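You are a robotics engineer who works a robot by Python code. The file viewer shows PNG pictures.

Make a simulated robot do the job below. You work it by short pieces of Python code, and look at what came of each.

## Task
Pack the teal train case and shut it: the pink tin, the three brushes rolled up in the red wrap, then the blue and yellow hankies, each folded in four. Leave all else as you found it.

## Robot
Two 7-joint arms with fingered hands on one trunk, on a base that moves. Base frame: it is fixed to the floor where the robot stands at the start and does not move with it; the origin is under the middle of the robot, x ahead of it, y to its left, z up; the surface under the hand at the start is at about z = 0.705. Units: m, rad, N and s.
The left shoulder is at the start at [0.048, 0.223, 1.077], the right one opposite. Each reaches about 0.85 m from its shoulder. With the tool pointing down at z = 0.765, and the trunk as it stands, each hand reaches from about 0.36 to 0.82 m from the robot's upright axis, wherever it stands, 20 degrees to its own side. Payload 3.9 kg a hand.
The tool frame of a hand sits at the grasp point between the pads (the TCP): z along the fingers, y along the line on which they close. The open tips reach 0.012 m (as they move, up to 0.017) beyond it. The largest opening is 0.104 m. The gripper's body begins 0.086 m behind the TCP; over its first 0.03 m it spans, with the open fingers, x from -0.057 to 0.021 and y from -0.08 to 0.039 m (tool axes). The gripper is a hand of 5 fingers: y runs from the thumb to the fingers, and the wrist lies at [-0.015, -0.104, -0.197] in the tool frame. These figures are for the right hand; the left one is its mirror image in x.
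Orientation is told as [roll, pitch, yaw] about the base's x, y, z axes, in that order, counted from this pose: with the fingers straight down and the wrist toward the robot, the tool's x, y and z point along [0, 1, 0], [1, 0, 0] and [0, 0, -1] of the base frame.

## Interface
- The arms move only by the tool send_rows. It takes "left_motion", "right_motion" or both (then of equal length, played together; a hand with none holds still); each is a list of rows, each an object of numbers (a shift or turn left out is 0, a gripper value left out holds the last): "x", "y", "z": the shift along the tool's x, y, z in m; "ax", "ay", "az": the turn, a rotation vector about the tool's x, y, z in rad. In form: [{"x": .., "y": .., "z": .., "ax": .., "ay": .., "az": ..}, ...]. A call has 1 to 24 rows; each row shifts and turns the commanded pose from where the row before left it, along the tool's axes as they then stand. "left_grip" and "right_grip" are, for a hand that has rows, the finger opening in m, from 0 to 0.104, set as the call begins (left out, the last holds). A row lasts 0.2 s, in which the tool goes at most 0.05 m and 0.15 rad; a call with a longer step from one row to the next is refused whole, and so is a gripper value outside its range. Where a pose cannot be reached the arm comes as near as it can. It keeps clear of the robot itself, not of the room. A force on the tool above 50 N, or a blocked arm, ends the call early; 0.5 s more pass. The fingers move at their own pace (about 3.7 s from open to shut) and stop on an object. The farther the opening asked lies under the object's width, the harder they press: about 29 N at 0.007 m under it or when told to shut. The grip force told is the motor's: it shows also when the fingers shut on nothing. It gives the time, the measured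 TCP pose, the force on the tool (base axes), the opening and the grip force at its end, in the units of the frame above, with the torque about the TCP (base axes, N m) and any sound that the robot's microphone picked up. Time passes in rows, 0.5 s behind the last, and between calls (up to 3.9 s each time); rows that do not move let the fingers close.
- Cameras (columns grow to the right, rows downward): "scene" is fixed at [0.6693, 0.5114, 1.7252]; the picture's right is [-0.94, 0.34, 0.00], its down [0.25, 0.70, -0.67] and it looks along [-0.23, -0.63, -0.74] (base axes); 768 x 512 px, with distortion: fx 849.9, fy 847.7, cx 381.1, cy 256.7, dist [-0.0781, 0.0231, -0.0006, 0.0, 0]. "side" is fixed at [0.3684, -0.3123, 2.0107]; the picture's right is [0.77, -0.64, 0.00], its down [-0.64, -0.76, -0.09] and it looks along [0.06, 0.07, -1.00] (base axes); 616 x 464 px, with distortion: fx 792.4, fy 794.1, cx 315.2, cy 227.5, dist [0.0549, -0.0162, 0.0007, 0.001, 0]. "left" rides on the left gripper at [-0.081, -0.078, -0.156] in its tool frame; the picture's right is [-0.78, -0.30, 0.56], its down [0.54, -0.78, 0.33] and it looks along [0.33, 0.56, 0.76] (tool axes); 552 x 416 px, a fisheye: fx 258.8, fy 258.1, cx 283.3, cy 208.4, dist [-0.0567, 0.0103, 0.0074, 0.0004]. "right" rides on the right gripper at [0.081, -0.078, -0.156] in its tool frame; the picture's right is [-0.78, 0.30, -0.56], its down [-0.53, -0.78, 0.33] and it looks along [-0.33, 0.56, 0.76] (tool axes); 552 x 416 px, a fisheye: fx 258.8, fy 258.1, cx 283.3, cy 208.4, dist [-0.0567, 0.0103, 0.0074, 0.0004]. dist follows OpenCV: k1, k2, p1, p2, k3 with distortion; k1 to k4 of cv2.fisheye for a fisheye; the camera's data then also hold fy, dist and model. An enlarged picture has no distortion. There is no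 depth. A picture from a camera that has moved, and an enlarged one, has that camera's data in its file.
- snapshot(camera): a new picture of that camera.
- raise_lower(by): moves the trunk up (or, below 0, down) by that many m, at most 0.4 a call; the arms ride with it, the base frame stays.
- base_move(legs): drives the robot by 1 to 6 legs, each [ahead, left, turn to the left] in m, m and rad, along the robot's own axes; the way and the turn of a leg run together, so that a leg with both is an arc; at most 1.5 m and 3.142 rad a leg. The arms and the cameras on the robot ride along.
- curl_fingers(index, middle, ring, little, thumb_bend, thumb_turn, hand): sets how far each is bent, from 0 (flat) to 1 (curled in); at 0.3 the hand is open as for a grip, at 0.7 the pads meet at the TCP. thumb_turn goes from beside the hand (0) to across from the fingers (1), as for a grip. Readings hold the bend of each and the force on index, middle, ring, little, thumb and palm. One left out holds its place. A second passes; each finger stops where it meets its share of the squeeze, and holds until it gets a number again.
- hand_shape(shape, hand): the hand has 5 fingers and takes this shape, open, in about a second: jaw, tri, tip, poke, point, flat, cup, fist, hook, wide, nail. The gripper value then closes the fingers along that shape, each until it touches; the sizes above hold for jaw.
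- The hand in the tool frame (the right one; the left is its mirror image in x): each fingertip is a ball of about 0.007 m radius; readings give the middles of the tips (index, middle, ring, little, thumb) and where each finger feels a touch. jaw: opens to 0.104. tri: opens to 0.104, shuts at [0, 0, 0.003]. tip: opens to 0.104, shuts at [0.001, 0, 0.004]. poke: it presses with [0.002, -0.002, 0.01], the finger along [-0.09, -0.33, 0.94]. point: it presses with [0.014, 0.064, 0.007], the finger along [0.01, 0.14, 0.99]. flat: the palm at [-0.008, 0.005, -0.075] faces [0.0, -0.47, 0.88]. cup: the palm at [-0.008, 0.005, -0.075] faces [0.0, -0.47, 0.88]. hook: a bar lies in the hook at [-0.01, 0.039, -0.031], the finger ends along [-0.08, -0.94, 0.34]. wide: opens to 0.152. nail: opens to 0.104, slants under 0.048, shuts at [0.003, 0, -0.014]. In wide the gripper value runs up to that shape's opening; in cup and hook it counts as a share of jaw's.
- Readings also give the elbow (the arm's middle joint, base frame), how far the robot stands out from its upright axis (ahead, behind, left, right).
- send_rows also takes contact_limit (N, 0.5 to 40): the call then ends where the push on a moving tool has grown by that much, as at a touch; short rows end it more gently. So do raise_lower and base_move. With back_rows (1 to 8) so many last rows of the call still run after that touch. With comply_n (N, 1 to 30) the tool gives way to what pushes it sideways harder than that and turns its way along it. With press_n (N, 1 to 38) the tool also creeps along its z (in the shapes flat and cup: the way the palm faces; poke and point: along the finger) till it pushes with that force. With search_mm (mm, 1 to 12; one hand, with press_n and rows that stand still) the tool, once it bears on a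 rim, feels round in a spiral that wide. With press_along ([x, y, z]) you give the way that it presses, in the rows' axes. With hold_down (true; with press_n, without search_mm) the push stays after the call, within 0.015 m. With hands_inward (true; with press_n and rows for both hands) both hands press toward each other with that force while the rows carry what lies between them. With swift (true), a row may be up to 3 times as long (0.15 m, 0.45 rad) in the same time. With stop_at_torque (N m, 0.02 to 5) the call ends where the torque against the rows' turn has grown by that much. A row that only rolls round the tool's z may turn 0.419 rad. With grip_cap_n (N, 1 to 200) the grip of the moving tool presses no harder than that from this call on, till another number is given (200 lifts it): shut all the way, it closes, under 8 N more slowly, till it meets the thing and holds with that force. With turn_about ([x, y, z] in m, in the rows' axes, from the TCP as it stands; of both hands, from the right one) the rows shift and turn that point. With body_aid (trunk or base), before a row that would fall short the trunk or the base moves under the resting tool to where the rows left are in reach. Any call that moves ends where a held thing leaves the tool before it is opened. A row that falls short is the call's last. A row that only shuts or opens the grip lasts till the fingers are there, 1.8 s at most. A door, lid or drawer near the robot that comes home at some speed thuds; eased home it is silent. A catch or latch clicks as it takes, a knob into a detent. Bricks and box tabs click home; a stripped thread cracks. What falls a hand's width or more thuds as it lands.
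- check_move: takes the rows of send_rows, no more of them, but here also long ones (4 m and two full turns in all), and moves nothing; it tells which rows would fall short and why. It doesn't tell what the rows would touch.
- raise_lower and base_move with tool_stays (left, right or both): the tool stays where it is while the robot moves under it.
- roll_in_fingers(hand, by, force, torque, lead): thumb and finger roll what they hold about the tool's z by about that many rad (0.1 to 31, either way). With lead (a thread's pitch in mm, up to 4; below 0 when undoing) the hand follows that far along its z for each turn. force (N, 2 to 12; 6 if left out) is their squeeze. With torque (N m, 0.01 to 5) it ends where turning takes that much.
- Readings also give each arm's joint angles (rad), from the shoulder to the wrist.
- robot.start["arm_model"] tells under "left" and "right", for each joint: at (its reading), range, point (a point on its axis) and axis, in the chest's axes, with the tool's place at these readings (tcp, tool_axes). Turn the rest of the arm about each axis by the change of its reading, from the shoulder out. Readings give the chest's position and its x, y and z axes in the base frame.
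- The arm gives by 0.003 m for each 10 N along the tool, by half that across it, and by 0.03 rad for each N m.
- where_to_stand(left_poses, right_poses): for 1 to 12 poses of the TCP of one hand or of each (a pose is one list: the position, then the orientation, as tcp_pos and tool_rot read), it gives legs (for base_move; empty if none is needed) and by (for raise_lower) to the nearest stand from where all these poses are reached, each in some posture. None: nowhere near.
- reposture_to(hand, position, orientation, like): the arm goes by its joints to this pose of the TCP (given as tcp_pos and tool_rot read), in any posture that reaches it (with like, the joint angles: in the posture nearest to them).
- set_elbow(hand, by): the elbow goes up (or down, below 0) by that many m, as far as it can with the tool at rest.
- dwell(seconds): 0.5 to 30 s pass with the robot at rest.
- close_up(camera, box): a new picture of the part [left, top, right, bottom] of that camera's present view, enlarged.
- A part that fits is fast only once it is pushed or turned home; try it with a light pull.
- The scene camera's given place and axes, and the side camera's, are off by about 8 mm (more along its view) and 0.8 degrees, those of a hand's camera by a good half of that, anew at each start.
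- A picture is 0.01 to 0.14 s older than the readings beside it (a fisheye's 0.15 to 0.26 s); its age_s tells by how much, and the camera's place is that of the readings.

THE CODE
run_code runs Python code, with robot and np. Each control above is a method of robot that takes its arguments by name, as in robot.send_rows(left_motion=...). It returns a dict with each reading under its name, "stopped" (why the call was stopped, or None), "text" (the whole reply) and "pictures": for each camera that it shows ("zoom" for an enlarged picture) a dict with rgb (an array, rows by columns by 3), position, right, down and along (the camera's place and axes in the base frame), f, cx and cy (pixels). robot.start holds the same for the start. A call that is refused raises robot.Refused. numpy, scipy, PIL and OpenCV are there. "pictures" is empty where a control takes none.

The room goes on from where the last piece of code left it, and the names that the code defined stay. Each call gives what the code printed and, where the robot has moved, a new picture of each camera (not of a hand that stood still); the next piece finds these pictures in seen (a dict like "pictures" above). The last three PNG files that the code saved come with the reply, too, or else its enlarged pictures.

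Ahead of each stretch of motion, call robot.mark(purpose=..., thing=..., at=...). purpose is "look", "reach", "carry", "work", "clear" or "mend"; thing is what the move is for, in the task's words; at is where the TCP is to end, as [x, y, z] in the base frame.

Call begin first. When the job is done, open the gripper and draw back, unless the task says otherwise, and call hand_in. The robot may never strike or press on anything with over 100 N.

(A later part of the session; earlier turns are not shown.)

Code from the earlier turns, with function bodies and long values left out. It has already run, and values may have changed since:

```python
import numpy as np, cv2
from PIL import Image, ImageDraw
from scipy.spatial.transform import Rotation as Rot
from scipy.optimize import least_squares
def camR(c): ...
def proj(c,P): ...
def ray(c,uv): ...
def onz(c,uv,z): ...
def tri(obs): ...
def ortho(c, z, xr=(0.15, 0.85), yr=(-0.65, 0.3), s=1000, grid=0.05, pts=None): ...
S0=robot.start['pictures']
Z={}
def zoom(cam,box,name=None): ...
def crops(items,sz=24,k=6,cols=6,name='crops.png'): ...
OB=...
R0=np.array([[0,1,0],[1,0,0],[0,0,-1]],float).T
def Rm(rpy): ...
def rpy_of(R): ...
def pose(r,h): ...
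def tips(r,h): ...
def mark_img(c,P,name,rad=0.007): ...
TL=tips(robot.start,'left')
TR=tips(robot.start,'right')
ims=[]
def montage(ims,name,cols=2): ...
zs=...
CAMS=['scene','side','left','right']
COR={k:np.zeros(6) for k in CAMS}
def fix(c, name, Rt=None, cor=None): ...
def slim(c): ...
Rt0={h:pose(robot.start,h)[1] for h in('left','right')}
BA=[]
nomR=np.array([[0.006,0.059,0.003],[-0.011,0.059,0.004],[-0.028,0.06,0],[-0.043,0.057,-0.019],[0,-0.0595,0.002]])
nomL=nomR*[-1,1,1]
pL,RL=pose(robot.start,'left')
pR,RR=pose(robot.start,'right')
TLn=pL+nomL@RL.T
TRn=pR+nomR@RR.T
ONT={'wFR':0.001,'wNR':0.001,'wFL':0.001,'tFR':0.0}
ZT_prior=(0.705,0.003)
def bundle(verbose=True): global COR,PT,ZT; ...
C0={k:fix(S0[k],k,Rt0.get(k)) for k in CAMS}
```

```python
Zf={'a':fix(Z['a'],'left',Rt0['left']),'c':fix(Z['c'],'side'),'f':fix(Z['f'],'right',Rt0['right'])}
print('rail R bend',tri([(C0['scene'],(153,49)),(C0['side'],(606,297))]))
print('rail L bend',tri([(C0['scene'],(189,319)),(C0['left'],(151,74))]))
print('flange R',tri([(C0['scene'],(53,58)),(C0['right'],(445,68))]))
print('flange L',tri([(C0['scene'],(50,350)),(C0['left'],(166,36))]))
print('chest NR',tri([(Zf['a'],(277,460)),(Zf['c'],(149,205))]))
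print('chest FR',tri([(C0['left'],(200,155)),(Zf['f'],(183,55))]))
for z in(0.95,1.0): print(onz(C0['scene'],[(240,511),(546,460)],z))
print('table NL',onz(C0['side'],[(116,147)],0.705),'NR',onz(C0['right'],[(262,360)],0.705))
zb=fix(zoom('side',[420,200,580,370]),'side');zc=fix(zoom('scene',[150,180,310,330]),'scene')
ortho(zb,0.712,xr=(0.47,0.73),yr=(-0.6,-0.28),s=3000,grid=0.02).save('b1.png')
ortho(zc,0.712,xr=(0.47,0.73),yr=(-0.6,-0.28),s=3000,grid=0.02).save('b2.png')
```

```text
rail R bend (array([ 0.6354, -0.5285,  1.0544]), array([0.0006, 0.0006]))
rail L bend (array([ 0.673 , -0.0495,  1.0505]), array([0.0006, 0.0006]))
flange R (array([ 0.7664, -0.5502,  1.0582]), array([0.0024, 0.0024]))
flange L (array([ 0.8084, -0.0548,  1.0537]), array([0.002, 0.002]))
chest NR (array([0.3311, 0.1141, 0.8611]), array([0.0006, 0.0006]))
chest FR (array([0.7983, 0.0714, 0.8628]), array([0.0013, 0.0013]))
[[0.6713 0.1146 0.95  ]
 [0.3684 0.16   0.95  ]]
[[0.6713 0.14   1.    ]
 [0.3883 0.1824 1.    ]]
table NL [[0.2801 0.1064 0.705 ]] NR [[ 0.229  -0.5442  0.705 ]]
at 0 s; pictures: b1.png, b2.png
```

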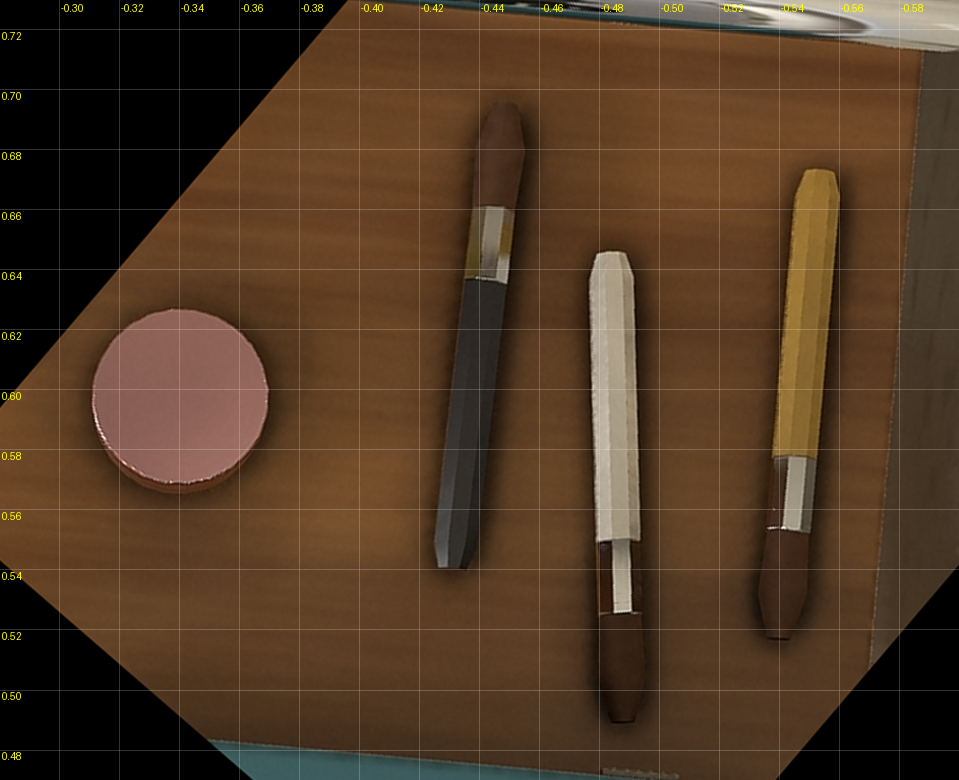

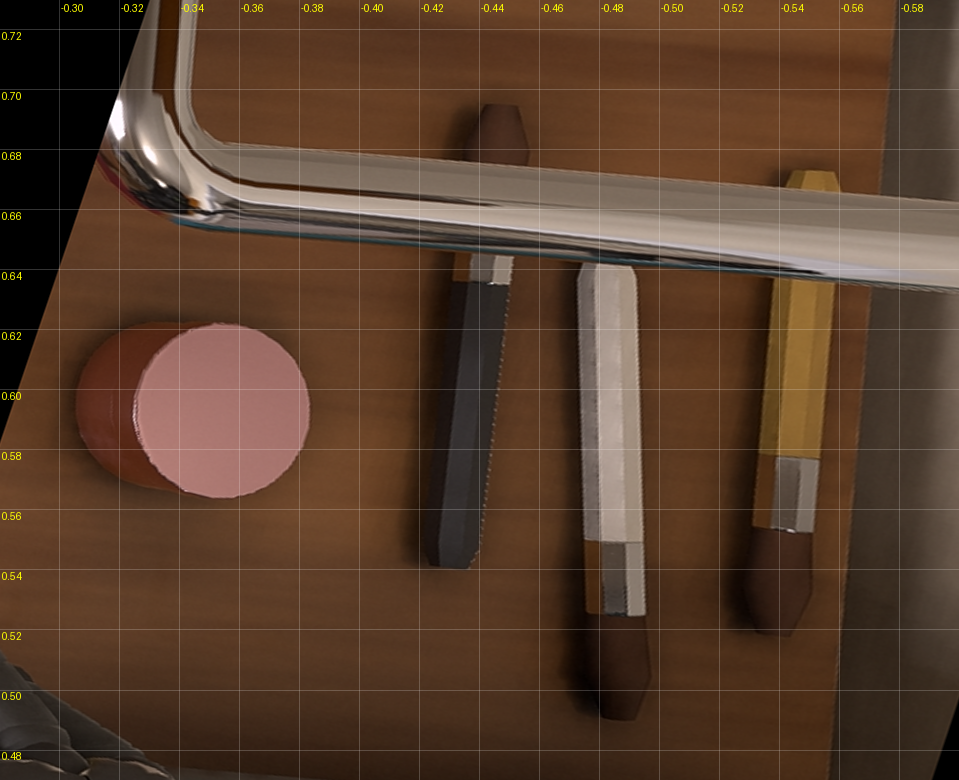

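```python
z1=fix(zoom('scene',[0,0,300,260]),'scene');z2=fix(zoom('right',[300,40,552,250]),'right',Rt0['right']);z3=fix(zoom('right',[150,270,350,416]),'right',Rt0['right'])
def gam(c,g=0.7): return Image.fromarray(np.clip((c['rgb']/255.)**g*255,0,255).astype(np.uint8))
gam(z1).save('z1.png');gam(z2).save('z2.png');gam(z3).save('z3.png')
```

```text
at 0 s; pictures: z1.png, z2.png, z3.png
```

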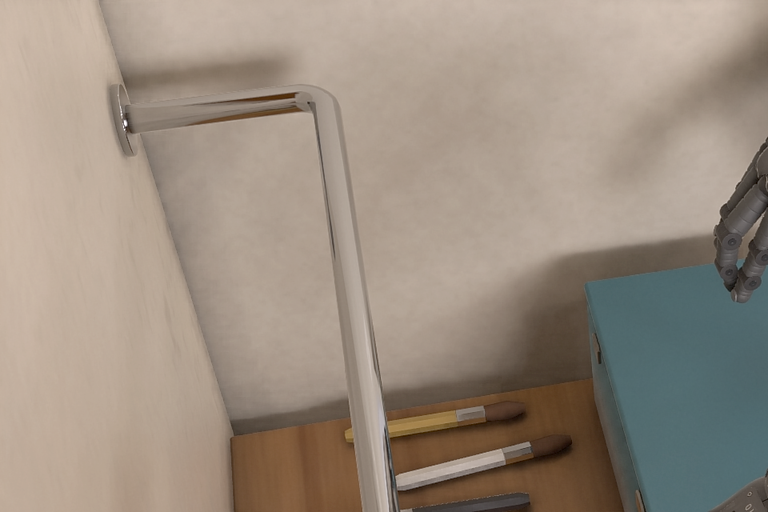

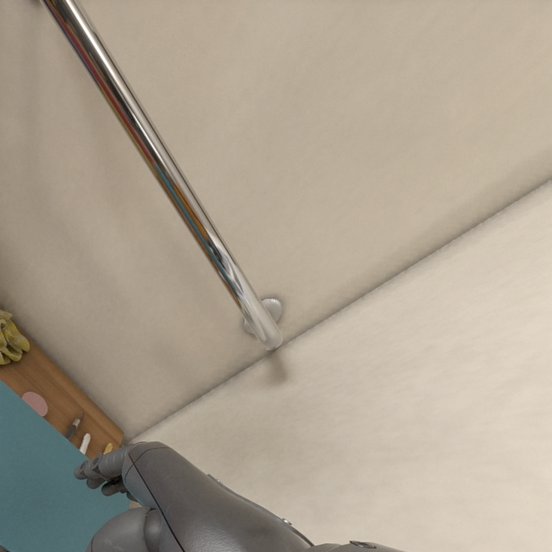

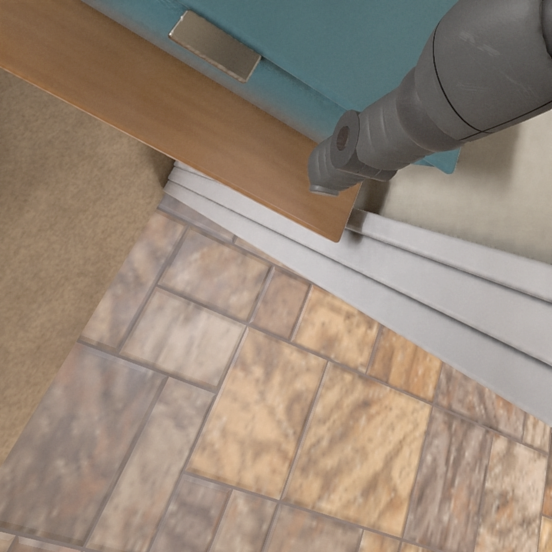

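```python
def vline(obs):
    A=[];b=[]
    for c,uv in obs:
        d=ray(c,uv)[0];n=np.array([-d[1],d[0]]);n/=np.linalg.norm(n);A.append(n);b.append(n@c['position'][:2])
    A=np.array(A);b=np.array(b);p=np.linalg.lstsq(A,b,rcond=None)[0];return p,A@p-b
print('corner',vline([(z1,(101,0)),(z1,(177,250)),(z1,(232,430)),(z2,(551,180)),(z2,(340,310)),(z2,(150,430))]))
print('door frame foot',onz(z3,[(177,161),(165,192),(159,207)],0.0))
print('threshold',onz(z3,[(80,340),(0,465)],0.0))
print('table NR',onz(z3,[(338,241)],0.705))
print('tab',onz(z3,[(186,11),(169,37),(246,82),(262,56)],0.828), onz(z3,[(186,11),(169,37),(246,82),(262,56)],0.815))
zt1=fix(zoom('side',[270,345,330,400]),'side');gam(zt1).save('z1.png')
zt2=fix(zoom('right',[160,235,240,305]),'right',Rt0['right']);gam(zt2).save('z2.png')
zt3=fix(zoom('scene',[385,240,475,340]),'scene');gam(zt3).save('z3.png')
AM=robot.start['arm_model']
def fk(h,q,chest_p,chest_R):
    m=AM[h];T=np.eye(4);pts=[]
    for i in range(7):
        p=np.array(m['point'][i]);a=np.array(m['axis'][i]);a=a/np.linalg.norm(a)
        pts.append((T@np.r_[p,1])[:3])
        Q=Rot.from_rotvec(a*(q[i]-m['at'][i])).as_matrix();M=np.eye(4);M[:3,:3]=Q;M[:3,3]=p-Q@p;T=T@M
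    tcp=(T@np.r_[m['tcp'],1])[:3];R=T[:3,:3]@np.array(m['tool_axes']).T
    return chest_p+np.array(pts)@chest_R.T,chest_p+chest_R@tcp,chest_R@R
def chest(r): return np.array(r['chest position']),np.array(r['chest axes']).T
for h in('left','right'):
    P,t,R=fk(h,robot.start[h+'_joint angles'],*chest(robot.start));print(P,t,R,sep='\n')
    print(np.linalg.norm(P[1]-P[3]),np.linalg.norm(P[3]-P[5]),R.T@(P[5]-t),R.T@(P[6]-t))
```

```text
corner (array([ 0.7648, -0.6254]), array([ 0.0024, -0.0002, -0.0022, -0.001 , -0.0019,  0.003 ]))
door frame foot [[ 0.2503 -0.5719  0.    ]
 [ 0.1975 -0.5788  0.    ]
 [ 0.173  -0.5816  0.    ]]
threshold [[-0.0237 -0.5653  0.    ]
 [-0.1667 -0.5462  0.    ]]
table NR [[ 0.2263 -0.5448  0.705 ]]
tab [[ 0.2908 -0.3497  0.828 ]
 [ 0.2767 -0.3492  0.828 ]
 [ 0.2739 -0.3922  0.828 ]
 [ 0.2884 -0.3938  0.828 ]] [[ 0.2942 -0.351   0.815 ]
 [ 0.2794 -0.3506  0.815 ]
 [ 0.2764 -0.3959  0.815 ]
 [ 0.2917 -0.3976  0.815 ]]
[[ 0.0484  0.1536  1.0767]
 [ 0.0484  0.2231  1.0766]
 [ 0.1457  0.2371  1.0783]
 [ 0.3753  0.2503  1.085 ]
 [ 0.3949  0.1546  1.1002]
 [ 0.3941 -0.0487  1.131 ]
 [ 0.4271 -0.0488  1.087 ]]
[ 0.4981 -0.0643  0.9336]
[[ 0.0002  0.9999 -0.0022]
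 [ 1.     -0.0003 -0.0028]
 [-0.0028 -0.0022 -0.9999]]
0.32820943911706296 0.3030514130245531 [ 0.015  -0.1045 -0.1972] [ 0.015  -0.0714 -0.1533]
[[ 0.0485 -0.1535  1.0767]
 [ 0.0484 -0.223   1.0766]
 [ 0.0256 -0.2805  1.1531]
 [-0.0121 -0.4264  1.327 ]
 [ 0.062  -0.4355  1.2623]
 [ 0.2    -0.4196  1.1107]
 [ 0.2332 -0.4197  1.0668]]
[ 0.3048 -0.4048  0.9136]
[[-0.0006  1.      0.0019]
 [ 1.      0.0007 -0.0017]
 [-0.0017  0.0019 -1.    ]]
0.32821259362204286 0.30307542199939225 [-0.0151 -0.1044 -0.1972] [-0.0151 -0.0713 -0.1533]
at 0 s; pictures: z1.png, z2.png, z3.png
```

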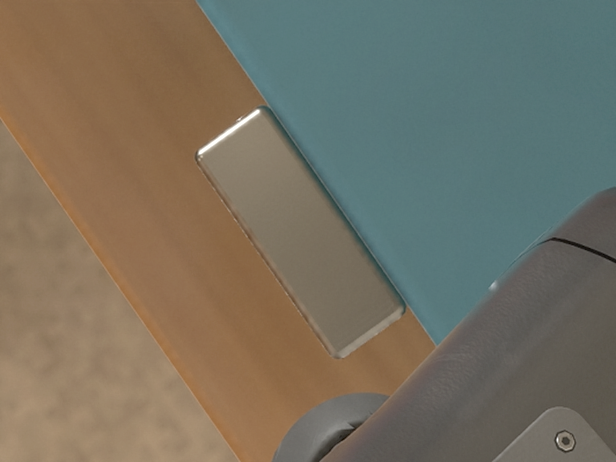

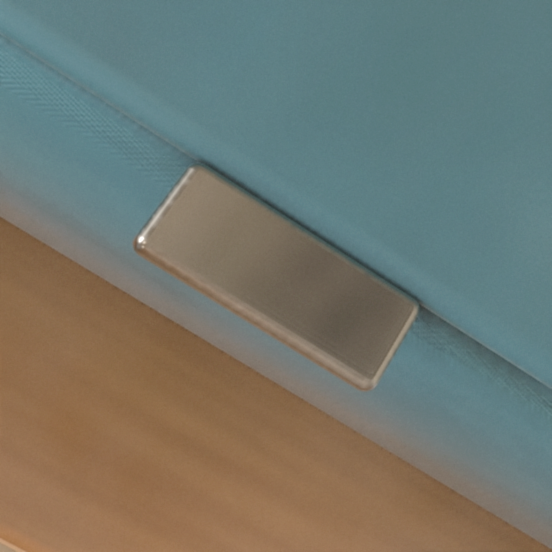

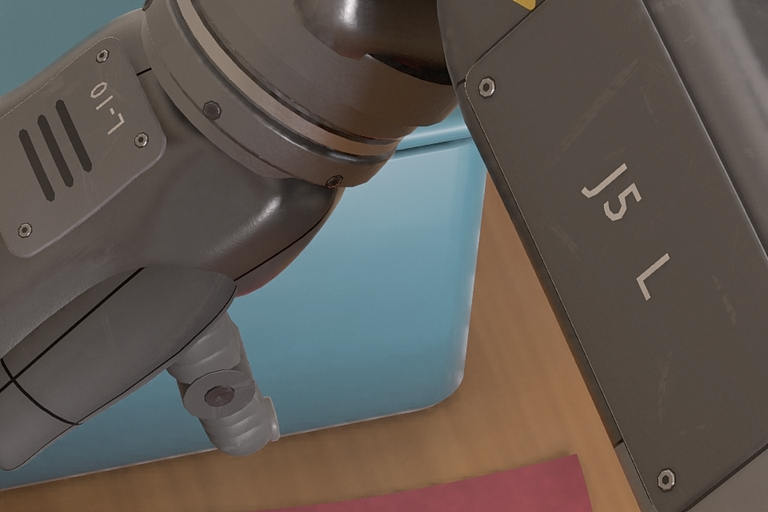

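```python
from scipy.interpolate import PchipInterpolator, CubicSpline
D=np.deg2rad
ST={'r':robot.start}
CMD={h:pose(robot.start,h) for h in('left','right')}
def Y(yaw,pitch=0,roll=0): return Rm([D(roll),D(pitch),D(yaw)])
def upd(r,reset=None):
    ST['r']=r
    for h in (reset or []): CMD[h]=pose(r,h)
    return r
def show(r=None,hs=('left','right')):
    r=r or ST['r']
    print('t',r['clock'],'stopped',r['stopped'],'base',r['robot x, y, heading'],'chest',r['chest position'])
    for h in hs:
        p,R=pose(r,h)
        print(h,p,np.rad2deg(r[h+'_tool_rot']).round(1),'err',((p-CMD[h][0])*1000).round(1),'F',r[h+'_wrist_force'],'w',r[h+'_grip_width'],'g',r[h+'_grasp_force'],'ff',r[h+'_finger forces'],'elbow',r[h+'_elbow'],'q',r[h+'_joint angles'])
def curve(start,wps,M=300):
    P=np.array([start[0]]+[np.array(w[0],float) for w in wps]);Rs=[start[1]]+[w[1] for w in wps]
    E=np.unwrap(np.array([rpy_of(R) for R in Rs]),axis=0)
    ref=Rot.from_matrix(Rs[len(Rs)//2]);V=np.array([(Rot.from_matrix(R)*ref.inv()).as_rotvec() for R in Rs])
    d=[max(np.linalg.norm(P[i+1]-P[i])/0.05,Rot.from_matrix(Rs[i].T@Rs[i+1]).magnitude()/0.15,1e-3) for i in range(len(P)-1)]
    u=np.r_[0,np.cumsum(d)];uu=np.linspace(0,u[-1],M)
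    if len(P)>2: PP=PchipInterpolator(u,P)(uu);VV=PchipInterpolator(u,V)(uu)
    else: PP=P[0]+(uu/u[-1])[:,None]*(P[1]-P[0]);VV=V[0]+(uu/u[-1])[:,None]*(V[1]-V[0])
    RR=Rot.from_rotvec(VV)*ref
    return PP,RR
def plan(W,v=0.04,w=0.13,n=None,ease=(2,3),start=None,sync=False):
    # W: {hand:[(p,R),...]} -> {hand:[(p,R) per row]}
    cs={h:curve((start or CMD)[h],wps) for h,wps in W.items()};S={}
    for h,(PP,RR) in cs.items():
        S[h]=np.maximum(np.maximum(np.linalg.norm(np.diff(PP,axis=0),axis=1)/v,(RR[:-1].inv()*RR[1:]).magnitude()/w),1e-9)
    if sync:
        m=np.max([S[h] for h in S],axis=0);S={h:m for h in S}
    S={h:np.r_[0,np.cumsum(s)] for h,s in S.items()}
    L=max(s[-1] for s in S.values())
    def prof(n):
        i=np.arange(n);return np.minimum(1,np.minimum((i+1)/(ease[0]+0.5),(n-i)/(ease[1]+0.5))) 
    if n is None:
        n=1
        while prof(n).sum()<L: n+=1
    f=np.cumsum(prof(n));f/=f[-1];out={}
    for h,(PP,RR) in cs.items():
        idx=np.interp(f*S[h][-1],S[h],np.arange(len(PP)));o=[]
        for t in idx:
            i=min(int(t),len(PP)-2);a=t-i
            o.append((PP[i]*(1-a)+PP[i+1]*a,(RR[i]*Rot.from_rotvec(a*(RR[i].inv()*RR[i+1]).as_rotvec())).as_matrix()))
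        out[h]=o
    return out
def torows(start,seq):
    p,R=start;rows=[]
    for q,Q in seq:
        d=R.T@(q-p);a=Rot.from_matrix(R.T@Q).as_rotvec()
        rows.append(dict(x=float(d[0]),y=float(d[1]),z=float(d[2]),ax=float(a[0]),ay=float(a[1]),az=float(a[2])));p,R=q,Q
    return rows
def chk(pl):
    kw={}
    for h,s in pl.items():
        if len(s)>24: s=[s[int(round(i))] for i in np.linspace(0,len(s)-1,24)]
        kw[h+'_motion']=torows(CMD[h],s)
    r=robot.check_move(**kw);print(r['text']);return r
def run(pl,grips=None,**kw):
    n=len(next(iter(pl.values())));k=int(np.ceil(n/24));edges=np.linspace(0,n,k+1).round().astype(int)
    for a,b in zip(edges[:-1],edges[1:]):
        args={h+'_motion':torows(CMD[h],s[a:b]) for h,s in pl.items()}
        if grips and a==0: args.update({h+'_grip':g for h,g in grips.items()})
        r=robot.send_rows(**args,**kw);upd(r)
        for h,s in pl.items():
            CMD[h]=s[b-1]
            if r['stopped'] or 'press_n' in kw or 'comply_n' in kw or np.linalg.norm(pose(r,h)[0]-CMD[h][0])>0.006: CMD[h]=pose(r,h)
        if r['stopped']: print('STOPPED',r['stopped']);break
    return r
def hold(hs,n,grips=None,**kw): return run({h:[CMD[h]]*n for h in hs},grips,**kw)
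# ---------- clearance model
TH=D(-5.1);RT=Rot.from_euler('z',TH).as_matrix()
def box(c,half,R=RT): return ('box',np.array(c,float),np.array(half,float),R)
ex,ey=RT[:,0],RT[:,1];ez=np.array([0,0,1.])
RC=Rot.from_euler('z',D(-5.3)).as_matrix();CC=np.array([0.3788,-0.3779,0.769])
OBS={'table':box((0.523,-0.243,0.68),(0.271,0.327,0.025)),
 'case':box(CC,(0.089,0.158,0.064),RC),
 'chest':box(np.array([0.565,0.093,0.43])+ey*0.4,(0.236,0.4,0.431)),
 'rwall':box(np.array([0.7648,-0.6254,1.2])-ex*0.29-ey*0.06,(0.30,0.06,1.2)),
 'frame':box(np.array([0.22,-0.58,1.2])-ey*0.06,(0.04,0.072,1.2)),
 'bwall':box(np.array([0.7648,-0.6254,1.2])+ex*0.1,(0.1,2,1.2)),
 'rail':('cap',np.array([0.673,-0.045,1.052]),np.array([0.632,-0.535,1.054]),0.012),
 'railL':('cap',np.array([0.673,-0.045,1.052]),np.array([0.81,-0.055,1.054]),0.012),
 'railR':('cap',np.array([0.632,-0.535,1.054]),np.array([0.77,-0.55,1.054]),0.012)}
def sdf(o,P):
    if o[0]=='box':
        q=np.abs((P-o[1])@o[3])-o[2];return np.linalg.norm(np.maximum(q,0),axis=1)+np.minimum(q.max(1),0)
    a,b=o[1],o[2];t=np.clip((P-a)@(b-a)/((b-a)@(b-a)),0,1);return np.linalg.norm(P-a-t[:,None]*(b-a),axis=1)-o[3]
def handsph(h,g):
    k=0.04+0.25*g
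    S=[('wrist',-0.015,-0.104,-0.197,0.06),('flange',-0.015,-0.062,-0.142,0.04),('palm',-0.005,-0.025,-0.105,0.03),('palm',-0.03,-0.025,-0.105,0.03),('palm',0.0,0.015,-0.075,0.022),('palm',-0.038,0.012,-0.078,0.022),
       ('cam',0.086,-0.086,-0.167,0.028),('cam',0.045,-0.08,-0.165,0.015),('thenar',0.003,-0.045,-0.085,0.022),('thumb',0,-0.03-g/4,-0.04,0.013),('pip',0.008,k-0.005,-0.04,0.011),('pip',-0.012,k,-0.04,0.011),('pip',-0.048,k-0.005,-0.05,0.011),
       ('tip',0.006,g/2+0.007,0.005,0.007),('tip',-0.011,g/2+0.007,0.005,0.007),('tip',0,-g/2-0.007,0.005,0.007)]
    A=np.array([s[1:] for s in S]);
    if h=='left': A[:,0]*=-1
    return [s[0] for s in S],A[:,:3],A[:,3]
def ikstep(h,q,p,R,cp,cR,it=8):
    q=np.array(q,float);rg=np.array(AM[h]['range'])
    for _ in range(it):
        _,t,Q=fk(h,q,cp,cR);e=np.r_[p-t,0.3*Rot.from_matrix(R@Q.T).as_rotvec()]
        if np.linalg.norm(e)<3e-4: break
        J=np.zeros((6,7))
        for i in range(7):
            qq=q.copy();qq[i]+=1e-4;_,t2,Q2=fk(h,qq,cp,cR);J[:,i]=np.r_[t2-t,0.3*Rot.from_matrix(Q2@Q.T).as_rotvec()]/1e-4
        q=np.clip(q+J.T@np.linalg.solve(J@J.T+1e-4*np.eye(6),e),rg[:,0],rg[:,1])
    return q,np.linalg.norm(e)
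def clear(pl,g=0.035,arm=True,lim=0.03,skip=(),cp=None,q0=None):
    r=ST['r'];cp_,cR=chest(r);cp=cp_ if cp is None else cp;allS={};qs={}
    for h,s in pl.items():
        names,A,rad=handsph(h,g);best={};q=(q0 or {}).get(h,r[h+'_joint angles']);allS[h]=[];emax=0
        for i,(p,R) in enumerate(s):
            P=p+A@R.T;N=list(names);rr=list(rad)
            if arm:
                q,e=ikstep(h,q,p,R,cp,cR);J,_,_=fk(h,q,cp,cR);emax=max(emax,e)
                P=np.r_[P,[J[5]+(J[3]-J[5])*t for t in(0.2,0.4,0.6,0.8,1)],[(J[1]+J[3])/2]];N+=['fore']*4+['elbow','upper'];rr+=[0.048]*4+[0.062,0.058]
            allS[h].append((P,np.array(rr)))
            for on,o in OBS.items():
                if on in skip: continue
                d=sdf(o,P)-rr
                for n_,dd in zip(N,d):
                    if dd<best.get((on,n_),(lim,))[0]: best[(on,n_)]=(round(float(dd),3),i)
        print(h,len(s),'rows',best,('ikerr %.3f'%emax,'elbow',J[3].round(3),'q',np.round(q,2)) if arm else '');qs[h]=q
    if len(pl)==2:
        m=[(np.linalg.norm(a[0][:,None]-b[0][None],axis=2)-a[1][:,None]-b[1][None]).min() for a,b in zip(allS['left'],allS['right'])]
        print('arm-arm',round(min(m),3),int(np.argmin(m)))
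    return qs
B1=(np.array([0.6175,-0.4395]),-95.9);B2=(np.array([0.5675,-0.4853]),-88.7);B3=(np.array([0.595,-0.5455]),-95.0)
pl=plan({'right':[((0.44,-0.42,0.875),Y(-25)),((0.545,-0.435,0.85),Y(-55)),((0.59,-0.44,0.80),Y(-80)),((*B1[0],0.76),Y(B1[1]))],
         'left':[((0.46,0.10,1.0),Y(-10)),((0.44,0.2,1.0),Y(-20))]})
q=clear(pl,0.05);r=chk(pl);print(r.keys())
```

```text
right 16 rows {('case', 'tip'): (0.022, 6), ('rwall', 'fore'): (0.025, 4), ('rwall', 'elbow'): (0.003, 5), ('frame', 'fore'): (0.018, 4), ('frame', 'elbow'): (-0.002, 5), ('rail', 'cam'): (0.028, 10), ('rail', 'wrist'): (0.026, 13)} ('ikerr 0.098', 'elbow', array([ 0.323, -0.392,  1.14 ]), 'q', array([-1.15,  2.57,  0.61,  0.93,  1.66, -1.27,  2.11]))
left 16 rows {} ('ikerr 0.000', 'elbow', array([0.222, 0.501, 1.083]), 'q', array([ 1.69,  1.07, -1.1 ,  2.2 ,  1.38, -1.48,  0.76]))
arm-arm 0.168 2
every row is in reach
left fingertips at the last pose, as now bent (base frame): [[0.492, 0.175, 0.998], [0.499, 0.191, 0.997], [0.506, 0.207, 1.001], [0.508, 0.222, 1.02], [0.384, 0.221, 0.999]]
right fingertips at the last pose, as now bent (base frame): [[0.617, -0.497, 0.759], [0.6, -0.496, 0.758], [0.583, -0.495, 0.762], [0.569, -0.491, 0.781], [0.623, -0.38, 0.759]]
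dict_keys(['stopped', 'text', 'every row is in reach', 'left fingertips at the last pose, as now bent (base frame)', 'right fingertips at the last pose, as now bent (base frame)', 'pictures'])
at 0 s; pictures: scene, side
```

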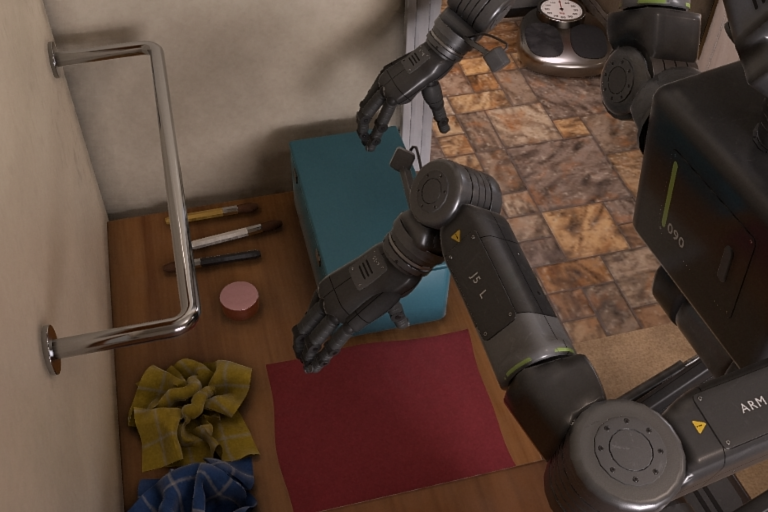

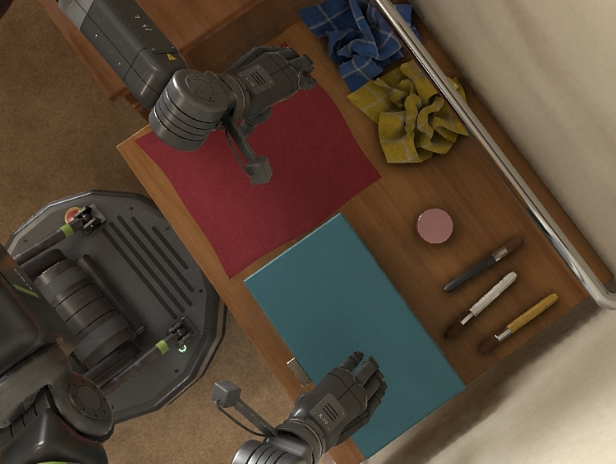

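```python
zd=fix(zoom('scene',[380,0,480,170]),'scene');gam(zd,1.2).save('z1.png')
cp,cR=chest(ST['r'])
def iksols(h,p,R,cp,cR,N=60,seed=0):
    rng=np.random.default_rng(seed);rg=np.array(AM[h]['range']);out=[]
    for i in range(N):
        q,e=ikstep(h,rng.uniform(rg[:,0],rg[:,1]),p,R,cp,cR,it=40)
        if e<1e-3: out.append(q)
    return out
def jpath(h,q0,q1,cp,cR,g=0.104,n=25):
    names,A,rad=handsph(h,g);best={};T=[]
    for t in np.linspace(0,1,n):
        q=np.array(q0)*(1-t)+np.array(q1)*t;J,p,R=fk(h,q,cp,cR);T.append(p)
        P=np.r_[p+A@R.T,[J[5]+(J[3]-J[5])*s for s in(0.2,0.4,0.6,0.8,1)]];N=names+['fore']*4+['elbow'];rr=np.r_[rad,[0.048]*4,0.062]
        for on,o in OBS.items():
            d=sdf(o,P)-rr;i=int(np.argmin(d))
            if d[i]<best.get(on,(0.06,))[0]: best[on]=(round(float(d[i]),3),N[i],round(float(t),2))
    T=np.array(T);dev=sdf(('cap',T[0],T[-1]+1e-6,0),T).max()
    return best,round(dev,3),round(min(T[0,2],T[-1,2])-T[:,2].min(),3)
q0=ST['r']['right_joint angles']
for tgt,yw in [((0.42,-0.38,0.90),-50)]:
    for q in sorted(iksols('right',np.array(tgt),Y(yw),cp,cR),key=lambda q:q[0]):
        if q[1]<1.5: print(q.round(2),fk('right',q,cp,cR)[0][3].round(3),jpath('right',q0,q,cp,cR))
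```

```text
[ 0.82 -0.18  0.45  2.26 -0.78 -2.01 -0.17] [ 0.267 -0.172  0.838] ({'case': (-0.023, 'elbow', 0.96), 'frame': (0.006, 'elbow', 0.5), 'rwall': (0.008, 'elbow', 0.5)}, np.float64(0.232), np.float64(0.002))
[ 0.89 -0.31  0.55  2.26  2.25  1.89  2.86] [ 0.278 -0.132  0.86 ] ({'frame': (0.003, 'elbow', 0.5), 'rwall': (0.0, 'tip', 0.79), 'case': (-0.033, 'elbow', 0.88)}, np.float64(0.439), np.float64(0.0))
[ 0.93  1.2  -0.6   2.26 -2.32  1.97 -1.61] [ 0.152 -0.525  0.999] ({'frame': (-0.012, 'elbow', 1.0), 'rwall': (-0.007, 'elbow', 1.0), 'case': (-0.02, 'tip', 0.79)}, np.float64(0.203), np.float64(0.038))
[ 0.96 -0.4   0.64  2.26  2.19  1.8   2.79] [ 0.284 -0.106  0.88 ] ({'frame': (0.002, 'elbow', 0.46), 'rwall': (-0.011, 'tip', 0.79), 'case': (-0.037, 'elbow', 0.88)}, np.float64(0.453), np.float64(0.0))
[ 1.21  1.29 -0.93  2.26 -2.24  1.87 -1.52] [ 0.146 -0.534  1.037] ({'frame': (-0.016, 'elbow', 1.0), 'case': (-0.023, 'tip', 0.79), 'rwall': (-0.012, 'elbow', 1.0)}, np.float64(0.185), np.float64(0.04))
[ 1.4   1.32 -1.15  2.26  0.94 -1.82  1.67] [ 0.144 -0.536  1.055] ({'case': (-0.003, 'tip', 0.58), 'frame': (-0.015, 'elbow', 1.0), 'rwall': (-0.013, 'elbow', 1.0)}, np.float64(0.058), np.float64(0.047))
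[ 1.41  1.32 -1.17  2.26 -2.2   1.81 -1.47] [ 0.144 -0.536  1.056] ({'frame': (-0.015, 'elbow', 1.0), 'case': (-0.025, 'tip', 0.79), 'rwall': (-0.013, 'elbow', 1.0)}, np.float64(0.177), np.float64(0.042))
[ 2.39  1.28 -2.26  2.26 -2.08  1.59 -1.33] [ 0.14  -0.533  1.134] ({'frame': (-0.01, 'elbow', 1.0), 'case': (-0.039, 'tip', 0.83), 'rwall': (-0.007, 'elbow', 1.0)}, np.float64(0.191), np.float64(0.051))
[ 2.39  1.28 -2.26  2.26 -2.08  1.59 -1.33] [ 0.14  -0.533  1.135] ({'frame': (-0.01, 'elbow', 1.0), 'case': (-0.039, 'tip', 0.83), 'rwall': (-0.007, 'elbow', 1.0)}, np.float64(0.191), np.float64(0.051))
[ 2.64  1.19 -2.57  2.26  1.11 -1.47  1.87] [ 0.14  -0.523  1.172] ({'case': (-0.053, 'tip', 0.62), 'frame': (-0.006, 'elbow', 0.96), 'rwall': (-0.003, 'elbow', 0.96)}, np.float64(0.119), np.float64(0.082))
[ 2.64  1.19 -2.57  2.26  1.11 -1.47  1.87] [ 0.14  -0.523  1.172] ({'case': (-0.053, 'tip', 0.62), 'frame': (-0.006, 'elbow', 0.96), 'rwall': (-0.003, 'elbow', 0.96)}, np.float64(0.119), np.float64(0.082))
[ 2.64  1.19 -2.57  2.26  1.11 -1.47  1.87] [ 0.14  -0.523  1.172] ({'case': (-0.053, 'tip', 0.62), 'frame': (-0.006, 'elbow', 0.96), 'rwall': (-0.003, 'elbow', 0.96)}, np.float64(0.119), np.float64(0.082))
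[ 2.64  1.19 -2.57  2.26  1.11 -1.47  1.87] [ 0.14  -0.523  1.172] ({'case': (-0.053, 'tip', 0.62), 'frame': (-0.006, 'elbow', 0.96), 'rwall': (-0.003, 'elbow', 0.96)}, np.float64(0.119), np.float64(0.082))
at 0 s; pictures: z1.png
```

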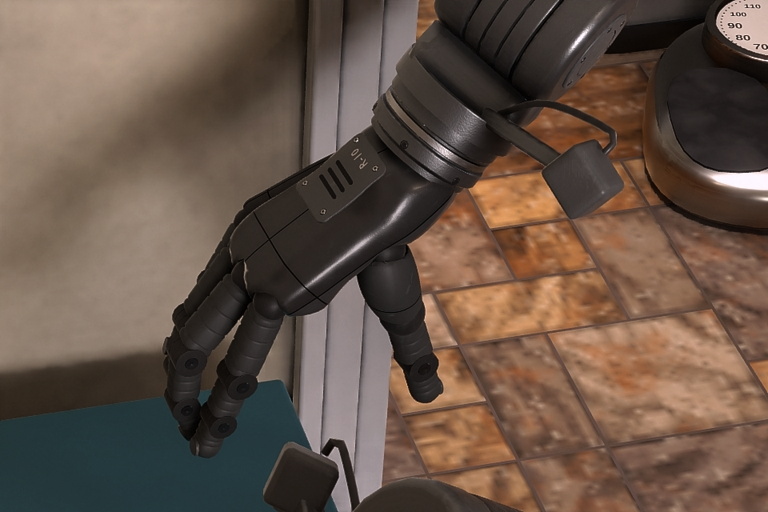

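```python
print(vline([(zd,(307,0)),(zd,(295,380)),(z3,(355,209)),(z3,(551,265))]))
print(vline([(zd,(343,0)),(zd,(325,400)),(z3,(345,228)),(z3,(551,305))]))
print(vline([(zd,(385,0)),(zd,(358,400)),(z3,(180,165)),(z3,(551,354))]))
print(vline([(zd,(417,0)),(zd,(385,450)),(z3,(165,190)),(z3,(551,428))]))
def swivels(h,p,R,cp,cR,qseed,angs):
    # regular-branch solutions with the elbow at given angles below the outward horizontal
    out=[];rg=np.array(AM[h]['range']);sg=-1 if h=='right' else 1
    w=p+R@np.array([0.015*sg,-0.1044,-0.1972]);s=fk(h,qseed,cp,cR)[0][1];d=np.linalg.norm(w-s);u=(w-s)/d
    a=(0.3282**2-0.303**2+d*d)/(2*d);rad=np.sqrt(max(0.3282**2-a*a,0));o=sg*np.cross(ez,u);o/=np.linalg.norm(o);dn=-ez+u*u[2];dn/=np.linalg.norm(dn)
    for an in angs:
        e=s+a*u+rad*(o*np.cos(D(an))+dn*np.sin(D(an)))
        def f(q):
            J,t,Q=fk(h,q,cp,cR);return np.r_[t-p,0.3*Rot.from_matrix(R@Q.T).as_rotvec(),0.05*(J[3]-e)]
        sol=least_squares(f,np.clip(qseed,rg[:,0]+1e-3,rg[:,1]-1e-3),bounds=(rg[:,0],rg[:,1]));out.append((an,sol.x,np.linalg.norm(sol.fun[:6])))
    return out
seedR=np.array([1.4,0.6,-1.15,1.8,0.94,-1.5,1.5])
for tgt,yw in [((0.45,-0.33,0.90),-20),((0.50,-0.38,0.88),-40),((0.54,-0.42,0.86),-60)]:
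    for an,q,e in swivels('right',np.array(tgt),Y(yw),cp,cR,seedR,[-20,0,20,40,60]):
        print(tgt,an,q.round(2),round(e,3),fk('right',q,cp,cR)[0][3].round(3),jpath('right',q0,q,cp,cR))
```

```text
(array([ 0.2514, -0.5752]), array([-0.0003,  0.0003, -0.0005,  0.0005]))
(array([ 0.2351, -0.5673]), array([-0.0002,  0.0001, -0.0011,  0.0012]))
(array([ 0.2315, -0.52  ]), array([-0.0009, -0.0026, -0.0101,  0.0133]))
(array([ 0.1982, -0.5583]), array([-0.0002, -0.0004, -0.0042,  0.0048]))
(0.45, -0.33, 0.9) -20 [ 2.63  1.17 -2.57  2.24  1.09 -1.14  1.47] 0.0 [ 0.145 -0.52   1.177] ({'case': (-0.026, 'tip', 0.58), 'frame': (-0.008, 'elbow', 0.96), 'rwall': (-0.005, 'elbow', 0.92)}, np.float64(0.098), np.float64(0.066))
(0.45, -0.33, 0.9) 0 [ 1.84  1.33 -1.65  2.24  1.01 -1.41  1.31] 0.0 [ 0.147 -0.536  1.089] ({'case': (-0.004, 'tip', 0.62), 'frame': (-0.017, 'elbow', 1.0), 'rwall': (-0.014, 'elbow', 1.0)}, np.float64(0.059), np.float64(0.051))
(0.45, -0.33, 0.9) 20 [ 0.94  1.18 -0.61  2.24  0.89 -1.67  1.12] 0.0 [ 0.157 -0.522  0.995] ({'case': (0.019, 'tip', 0.54), 'frame': (-0.013, 'elbow', 1.0), 'rwall': (-0.007, 'elbow', 1.0)}, np.float64(0.042), np.float64(0.033))
(0.45, -0.33, 0.9) 40 [ 0.7   0.9  -0.22  2.24  0.71 -1.91  0.89] 0.0 [ 0.175 -0.478  0.913] ({'case': (0.022, 'tip', 0.42), 'frame': (0.003, 'elbow', 0.88), 'rwall': (0.006, 'elbow', 0.83)}, np.float64(0.038), np.float64(0.03))
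(0.45, -0.33, 0.9) 60 [ 0.66  0.75 -0.1   2.24  0.58 -2.01  0.74] 0.0 [ 0.187 -0.444  0.878] ({'case': (0.024, 'tip', 0.33), 'frame': (0.006, 'elbow', 0.79), 'rwall': (0.01, 'elbow', 0.75)}, np.float64(0.036), np.float64(0.028))
(0.5, -0.38, 0.88) -20 [ 2.36  1.1  -2.38  2.    1.07 -1.26  1.66] 0.0 [ 0.185 -0.508  1.163] ({'case': (-0.054, 'tip', 0.54), 'frame': (-0.02, 'elbow', 0.88), 'rwall': (-0.015, 'elbow', 0.88)}, np.float64(0.106), np.float64(0.081))
(0.5, -0.38, 0.88) 0 [ 1.71  1.21 -1.57  2.    0.93 -1.52  1.5 ] 0.0 [ 0.181 -0.523  1.077] ({'case': (-0.027, 'tip', 0.62), 'frame': (-0.024, 'elbow', 0.96), 'rwall': (-0.017, 'elbow', 0.96)}, np.float64(0.077), np.float64(0.052))
(0.5, -0.38, 0.88) 20 [ 1.05  1.1  -0.76  2.    0.74 -1.74  1.29] 0.0 [ 0.186 -0.508  0.99 ] ({'case': (0.01, 'tip', 0.58), 'frame': (-0.015, 'elbow', 0.92), 'rwall': (-0.009, 'elbow', 0.92)}, np.float64(0.058), np.float64(0.024))
(0.5, -0.38, 0.88) 40 [ 0.79  0.86 -0.34  2.    0.5  -1.92  1.04] 0.0 [ 0.198 -0.466  0.914] ({'case': (0.025, 'tip', 0.54), 'frame': (-0.002, 'elbow', 0.83), 'rwall': (0.003, 'elbow', 0.83)}, np.float64(0.038), np.float64(0.007))
(0.5, -0.38, 0.88) 60 [ 0.72  0.65 -0.13  2.    0.28 -2.01  0.81] 0.0 [ 0.211 -0.419  0.869] ({'case': (0.021, 'elbow', 1.0), 'frame': (0.004, 'elbow', 0.75), 'rwall': (0.008, 'elbow', 0.71)}, np.float64(0.038), np.float64(0.0))
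(0.54, -0.42, 0.86) -20 [ 2.12  1.   -2.2   1.72  1.1  -1.39  1.83] 0.0 [ 0.227 -0.49   1.143] ({'case': (-0.064, 'tip', 0.46), 'frame': (-0.024, 'elbow', 0.83), 'rwall': (-0.017, 'elbow', 0.83), 'table': (0.027, 'tip', 0.67), 'rail': (0.044, 'cam', 1.0)}, np.float64(0.117), np.float64(0.092))
(0.54, -0.42, 0.86) 0 [ 1.64  1.08 -1.55  1.72  0.89 -1.62  1.68] 0.0 [ 0.221 -0.502  1.066] ({'case': (-0.033, 'tip', 0.5), 'frame': (-0.023, 'elbow', 0.88), 'rwall': (-0.016, 'elbow', 0.88), 'rail': (0.044, 'cam', 1.0)}, np.float64(0.098), np.float64(0.057))
(0.54, -0.42, 0.86) 20 [ 1.17  0.99 -0.9   1.72  0.65 -1.81  1.48] 0.0 [ 0.221 -0.488  0.989] ({'case': (-0.005, 'tip', 0.71), 'frame': (-0.016, 'elbow', 0.88), 'rwall': (-0.01, 'elbow', 0.83), 'rail': (0.044, 'cam', 1.0)}, np.float64(0.083), np.float64(0.021))
(0.54, -0.42, 0.86) 40 [ 0.92  0.79 -0.46  1.72  0.35 -1.94  1.23] 0.0 [ 0.228 -0.45   0.922] ({'case': (0.017, 'tip', 0.75), 'frame': (-0.007, 'elbow', 0.79), 'rwall': (-0.001, 'elbow', 0.79), 'rail': (0.044, 'cam', 1.0)}, np.float64(0.064), np.float64(0.0))
(0.54, -0.42, 0.86) 60 [ 0.82  0.55 -0.16  1.72  0.02 -2.    0.94] 0.0 [ 0.242 -0.391  0.871] ({'case': (-0.002, 'elbow', 1.0), 'frame': (-0.0, 'elbow', 0.71), 'rwall': (0.004, 'elbow', 0.71), 'rail': (0.044, 'cam', 1.0)}, np.float64(0.076), np.float64(0.0))
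at 0 s; pictures: none, as the robot has not moved
```

```python
for sh in [np.array([0,0.05,0]),np.array([0.0,0.07,-0.04])]:
    print('shift',sh)
    for nm,tgt,R in [('B1',(*B1[0],0.718),Y(B1[1])),('B3',(*B3[0],0.718),Y(B3[1])),('put',(0.378,-0.046,0.72),Y(-5.5)),('put2',(0.40,-0.046,0.725),Y(-5.5,28))]:
        for an,q,e in swivels('right',np.array(tgt),R,cp+sh,cR,seedR,[-30,0,30]):
            print(nm,an,q.round(2),round(e,3),fk('right',q,cp+sh,cR)[0][3].round(3))
    for tgt,yw in [((0.47,-0.36,0.90),-25)]:
        for an,q,e in swivels('right',np.array(tgt),Y(yw),cp+sh,cR,seedR,[0,10,20,30]):
            print(tgt,an,q.round(2),round(e,3),fk('right',q,cp+sh,cR)[0][3].round(3),jpath('right',q0,q,cp+sh,cR))
print(Y(0,28))
L=lambda p,R:[float(v) for v in list(p)+list(rpy_of(R))]
print(robot.where_to_stand(right_poses=[L((*B1[0],0.718),Y(B1[1])),L((*B3[0],0.718),Y(B3[1])),L((0.378,-0.046,0.72),Y(-5.5))])['text'])
```

```text
shift [0.   0.05 0.  ]
B1 -30 [ 1.58  0.55 -2.08  0.66  1.32 -1.32  1.95] 0.0 [ 0.334 -0.329  1.032]
B1 0 [ 1.4   0.58 -1.48  0.66  0.84 -1.48  1.86] 0.0 [ 0.32  -0.337  0.992]
B1 30 [ 1.22  0.52 -0.89  0.66  0.35 -1.57  1.72] 0.0 [ 0.313 -0.323  0.953]
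B3 -30 [ 1.51  0.63 -2.02  0.42  1.33 -1.18  1.67] 0.0 [ 0.317 -0.351  1.015]
B3 0 [ 1.38  0.64 -1.43  0.42  0.84 -1.28  1.61] 0.0 [ 0.309 -0.354  0.993]
B3 30 [ 1.27  0.6  -0.85  0.42  0.35 -1.35  1.52] 0.0 [ 0.306 -0.346  0.97 ]
put -30 [ 1.83  0.36 -2.35  2.28  0.57 -1.35  2.34] 0.0 [ 0.359 -0.277  1.1  ]
put 0 [ 1.39  0.61 -1.88  2.28  0.43 -1.59  1.91] 0.0 [ 0.312 -0.344  0.983]
put 30 [ 0.83  0.62 -1.3   2.28  0.19 -1.74  1.44] 0.0 [ 0.23  -0.347  0.866]
put2 -30 [ 1.9   0.46 -2.25  1.94  1.34 -0.96  1.64] 0.0 [ 0.346 -0.303  1.123]
put2 0 [ 1.46  0.62 -1.69  1.94  1.12 -1.38  1.48] 0.0 [ 0.317 -0.347  1.006]
put2 30 [ 0.97  0.55 -1.1   1.94  0.85 -1.76  1.24] 0.0 [ 0.268 -0.328  0.889]
(0.47, -0.36, 0.9) 0 [ 1.93  1.42 -1.74  2.07  1.04 -1.3   1.15] 0.0 [ 0.115 -0.494  1.088] ({'case': (0.002, 'tip', 0.67), 'rwall': (0.038, 'elbow', 1.0), 'frame': (0.035, 'elbow', 1.0)}, np.float64(0.062), np.float64(0.048))
(0.47, -0.36, 0.9) 10 [ 1.08  1.38 -0.81  2.07  0.98 -1.44  1.07] 0.0 [ 0.119 -0.492  1.043] ({'case': (0.035, 'tip', 0.58), 'rwall': (0.038, 'elbow', 1.0), 'frame': (0.034, 'elbow', 1.0)}, np.float64(0.04), np.float64(0.019))
(0.47, -0.36, 0.9) 20 [ 0.75  1.26 -0.39  2.07  0.9  -1.56  0.97] 0.0 [ 0.126 -0.482  1.   ] ({'case': (0.041, 'tip', 0.42), 'rwall': (0.042, 'elbow', 1.0), 'frame': (0.037, 'elbow', 1.0)}, np.float64(0.023), np.float64(0.013))
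(0.47, -0.36, 0.9) 30 [ 0.64  1.12 -0.19  2.07  0.82 -1.68  0.87] 0.0 [ 0.137 -0.466  0.959] ({'case': (0.042, 'tip', 0.33), 'rwall': (0.047, 'elbow', 0.92), 'frame': (0.043, 'elbow', 0.92)}, np.float64(0.02), np.float64(0.012))
shift [ 0.    0.07 -0.04]
B1 -30 [ 1.67  0.6  -2.11  0.7   1.34 -1.35  1.9 ] 0.0 [ 0.328 -0.324  1.017]
B1 0 [ 1.47  0.64 -1.49  0.7   0.86 -1.52  1.82] 0.0 [ 0.316 -0.332  0.973]
B1 30 [ 1.27  0.58 -0.89  0.7   0.37 -1.63  1.66] 0.0 [ 0.311 -0.318  0.93 ]
B3 -30 [ 1.59  0.66 -2.05  0.43  1.36 -1.21  1.6 ] 0.0 [ 0.315 -0.341  0.997]
B3 0 [ 1.46  0.68 -1.45  0.43  0.87 -1.31  1.55] 0.0 [ 0.308 -0.344  0.973]
B3 30 [ 1.33  0.64 -0.86  0.43  0.38 -1.38  1.45] 0.0 [ 0.307 -0.336  0.95 ]
put -30 [ 1.94  0.47 -2.33  2.38  0.63 -1.34  2.27] 0.0 [ 0.342 -0.289  1.092]
put 0 [ 1.44  0.7  -1.81  2.38  0.51 -1.62  1.85] 0.0 [ 0.302 -0.349  0.964]
put 30 [ 0.84  0.66 -1.18  2.38  0.29 -1.82  1.39] 0.0 [ 0.23  -0.34   0.837]
put2 -30 [ 2.01  0.54 -2.24  2.01  1.42 -0.99  1.57] 0.0 [ 0.329 -0.307  1.111]
put2 0 [ 1.52  0.7  -1.65  2.01  1.2  -1.43  1.45] 0.0 [ 0.308 -0.348  0.987]
put2 30 [ 1.01  0.59 -1.02  2.01  0.93 -1.83  1.23] 0.0 [ 0.27  -0.322  0.864]
(0.47, -0.36, 0.9) 0 [ 2.42  1.42 -2.14  2.02  1.16 -1.31  1.06] 0.0 [ 0.104 -0.475  1.07 ] ({'case': (-0.033, 'tip', 0.62), 'frame': (0.056, 'elbow', 1.0)}, np.float64(0.068), np.float64(0.056))
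(0.47, -0.36, 0.9) 10 [ 1.39  1.43 -1.02  2.01  1.09 -1.45  0.99] 0.0 [ 0.112 -0.475  1.027] ({'case': (0.012, 'tip', 0.54), 'frame': (0.051, 'elbow', 1.0), 'rwall': (0.056, 'elbow', 1.0)}, np.float64(0.049), np.float64(0.016))
(0.47, -0.36, 0.9) 20 [ 0.9   1.32 -0.44  2.01  1.01 -1.58  0.91] 0.0 [ 0.124 -0.468  0.984] ({'case': (0.018, 'tip', 0.29), 'frame': (0.05, 'elbow', 1.0), 'rwall': (0.056, 'elbow', 1.0)}, np.float64(0.027), np.float64(0.01))
(0.47, -0.36, 0.9) 30 [ 0.76  1.18 -0.21  2.01  0.92 -1.7   0.83] 0.0 [ 0.139 -0.455  0.945] ({'case': (0.016, 'tip', 0.21), 'frame': (0.054, 'elbow', 0.96), 'rwall': (0.06, 'elbow', 0.92)}, np.float64(0.021), np.float64(0.012))
[[ 0.      0.8829 -0.4695]
 [ 1.      0.      0.    ]
 [ 0.     -0.4695 -0.8829]]
legs: [[0.075, -0.075, 0.0]]
by: -0.1
at 0 s; pictures: scene, side
```

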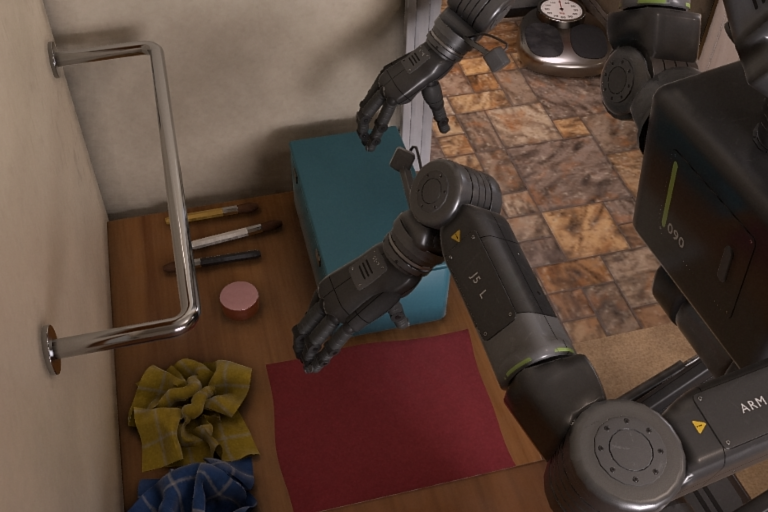

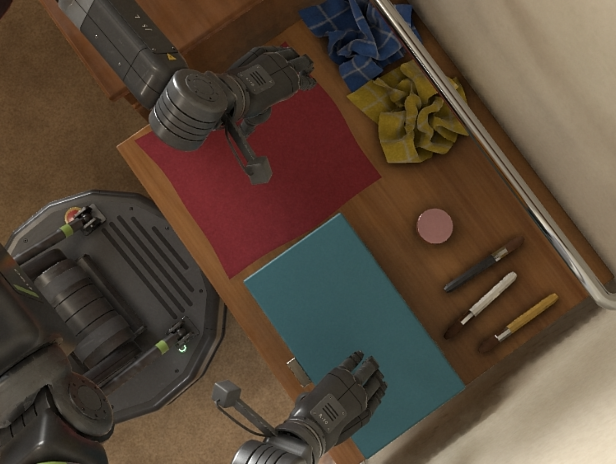

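```python
for nm,tgt,R in [('B1',(*B1[0],0.718),Y(B1[1])),('B2',(*B2[0],0.718),Y(B2[1])),('B3',(*B3[0],0.718),Y(B3[1])),('B3-5',(B3[0][0],B3[0][1]-0.05,0.718),Y(B3[1])),('put',(0.378,-0.046,0.72),Y(-5.5)),('put-5',(0.378,-0.096,0.72),Y(-5.5)),('put2',(0.40,-0.046,0.725),Y(-5.5,28))]:
    print(nm,robot.where_to_stand(right_poses=[L(tgt,R)])['text'].replace('\n',' | '))
    pl=plan({'right':[((0.44,-0.42,0.875),Y(-25)),(tgt,R)]})
    print('   ',robot.check_move(right_motion=torows(CMD['right'],pl['right'][::2]+pl['right'][-1:]))['text'].split('right fingertips')[0])
```

```text
B1 legs: [[0.075, 0.0, 0.0]] | by: -0.1
    every row is in reach

B2 legs: [] | by: -0.1
    every row is in reach

B3 legs: [[0.075, 0.0, 0.0]] | by: -0.1
    every row is in reach

B3-5 legs: [[0.075, 0.0, 0.0]] | by: -0.1
    every row is in reach

put legs: [] | by: 0.0
    every row is in reach

put-5 legs: [] | by: 0.0
    every row is in reach

put2 legs: [] | by: 0.1
    right hand would fall short: row 8, 9 (row 8: the arm would meet the other arm; short by 0.03 m and 0.052 rad; the last pose is in reach with the trunk moved by -0.05 m; with body_aid the robot looks for a place from which the rows are in reach)
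at 0 s; pictures: scene, side
```

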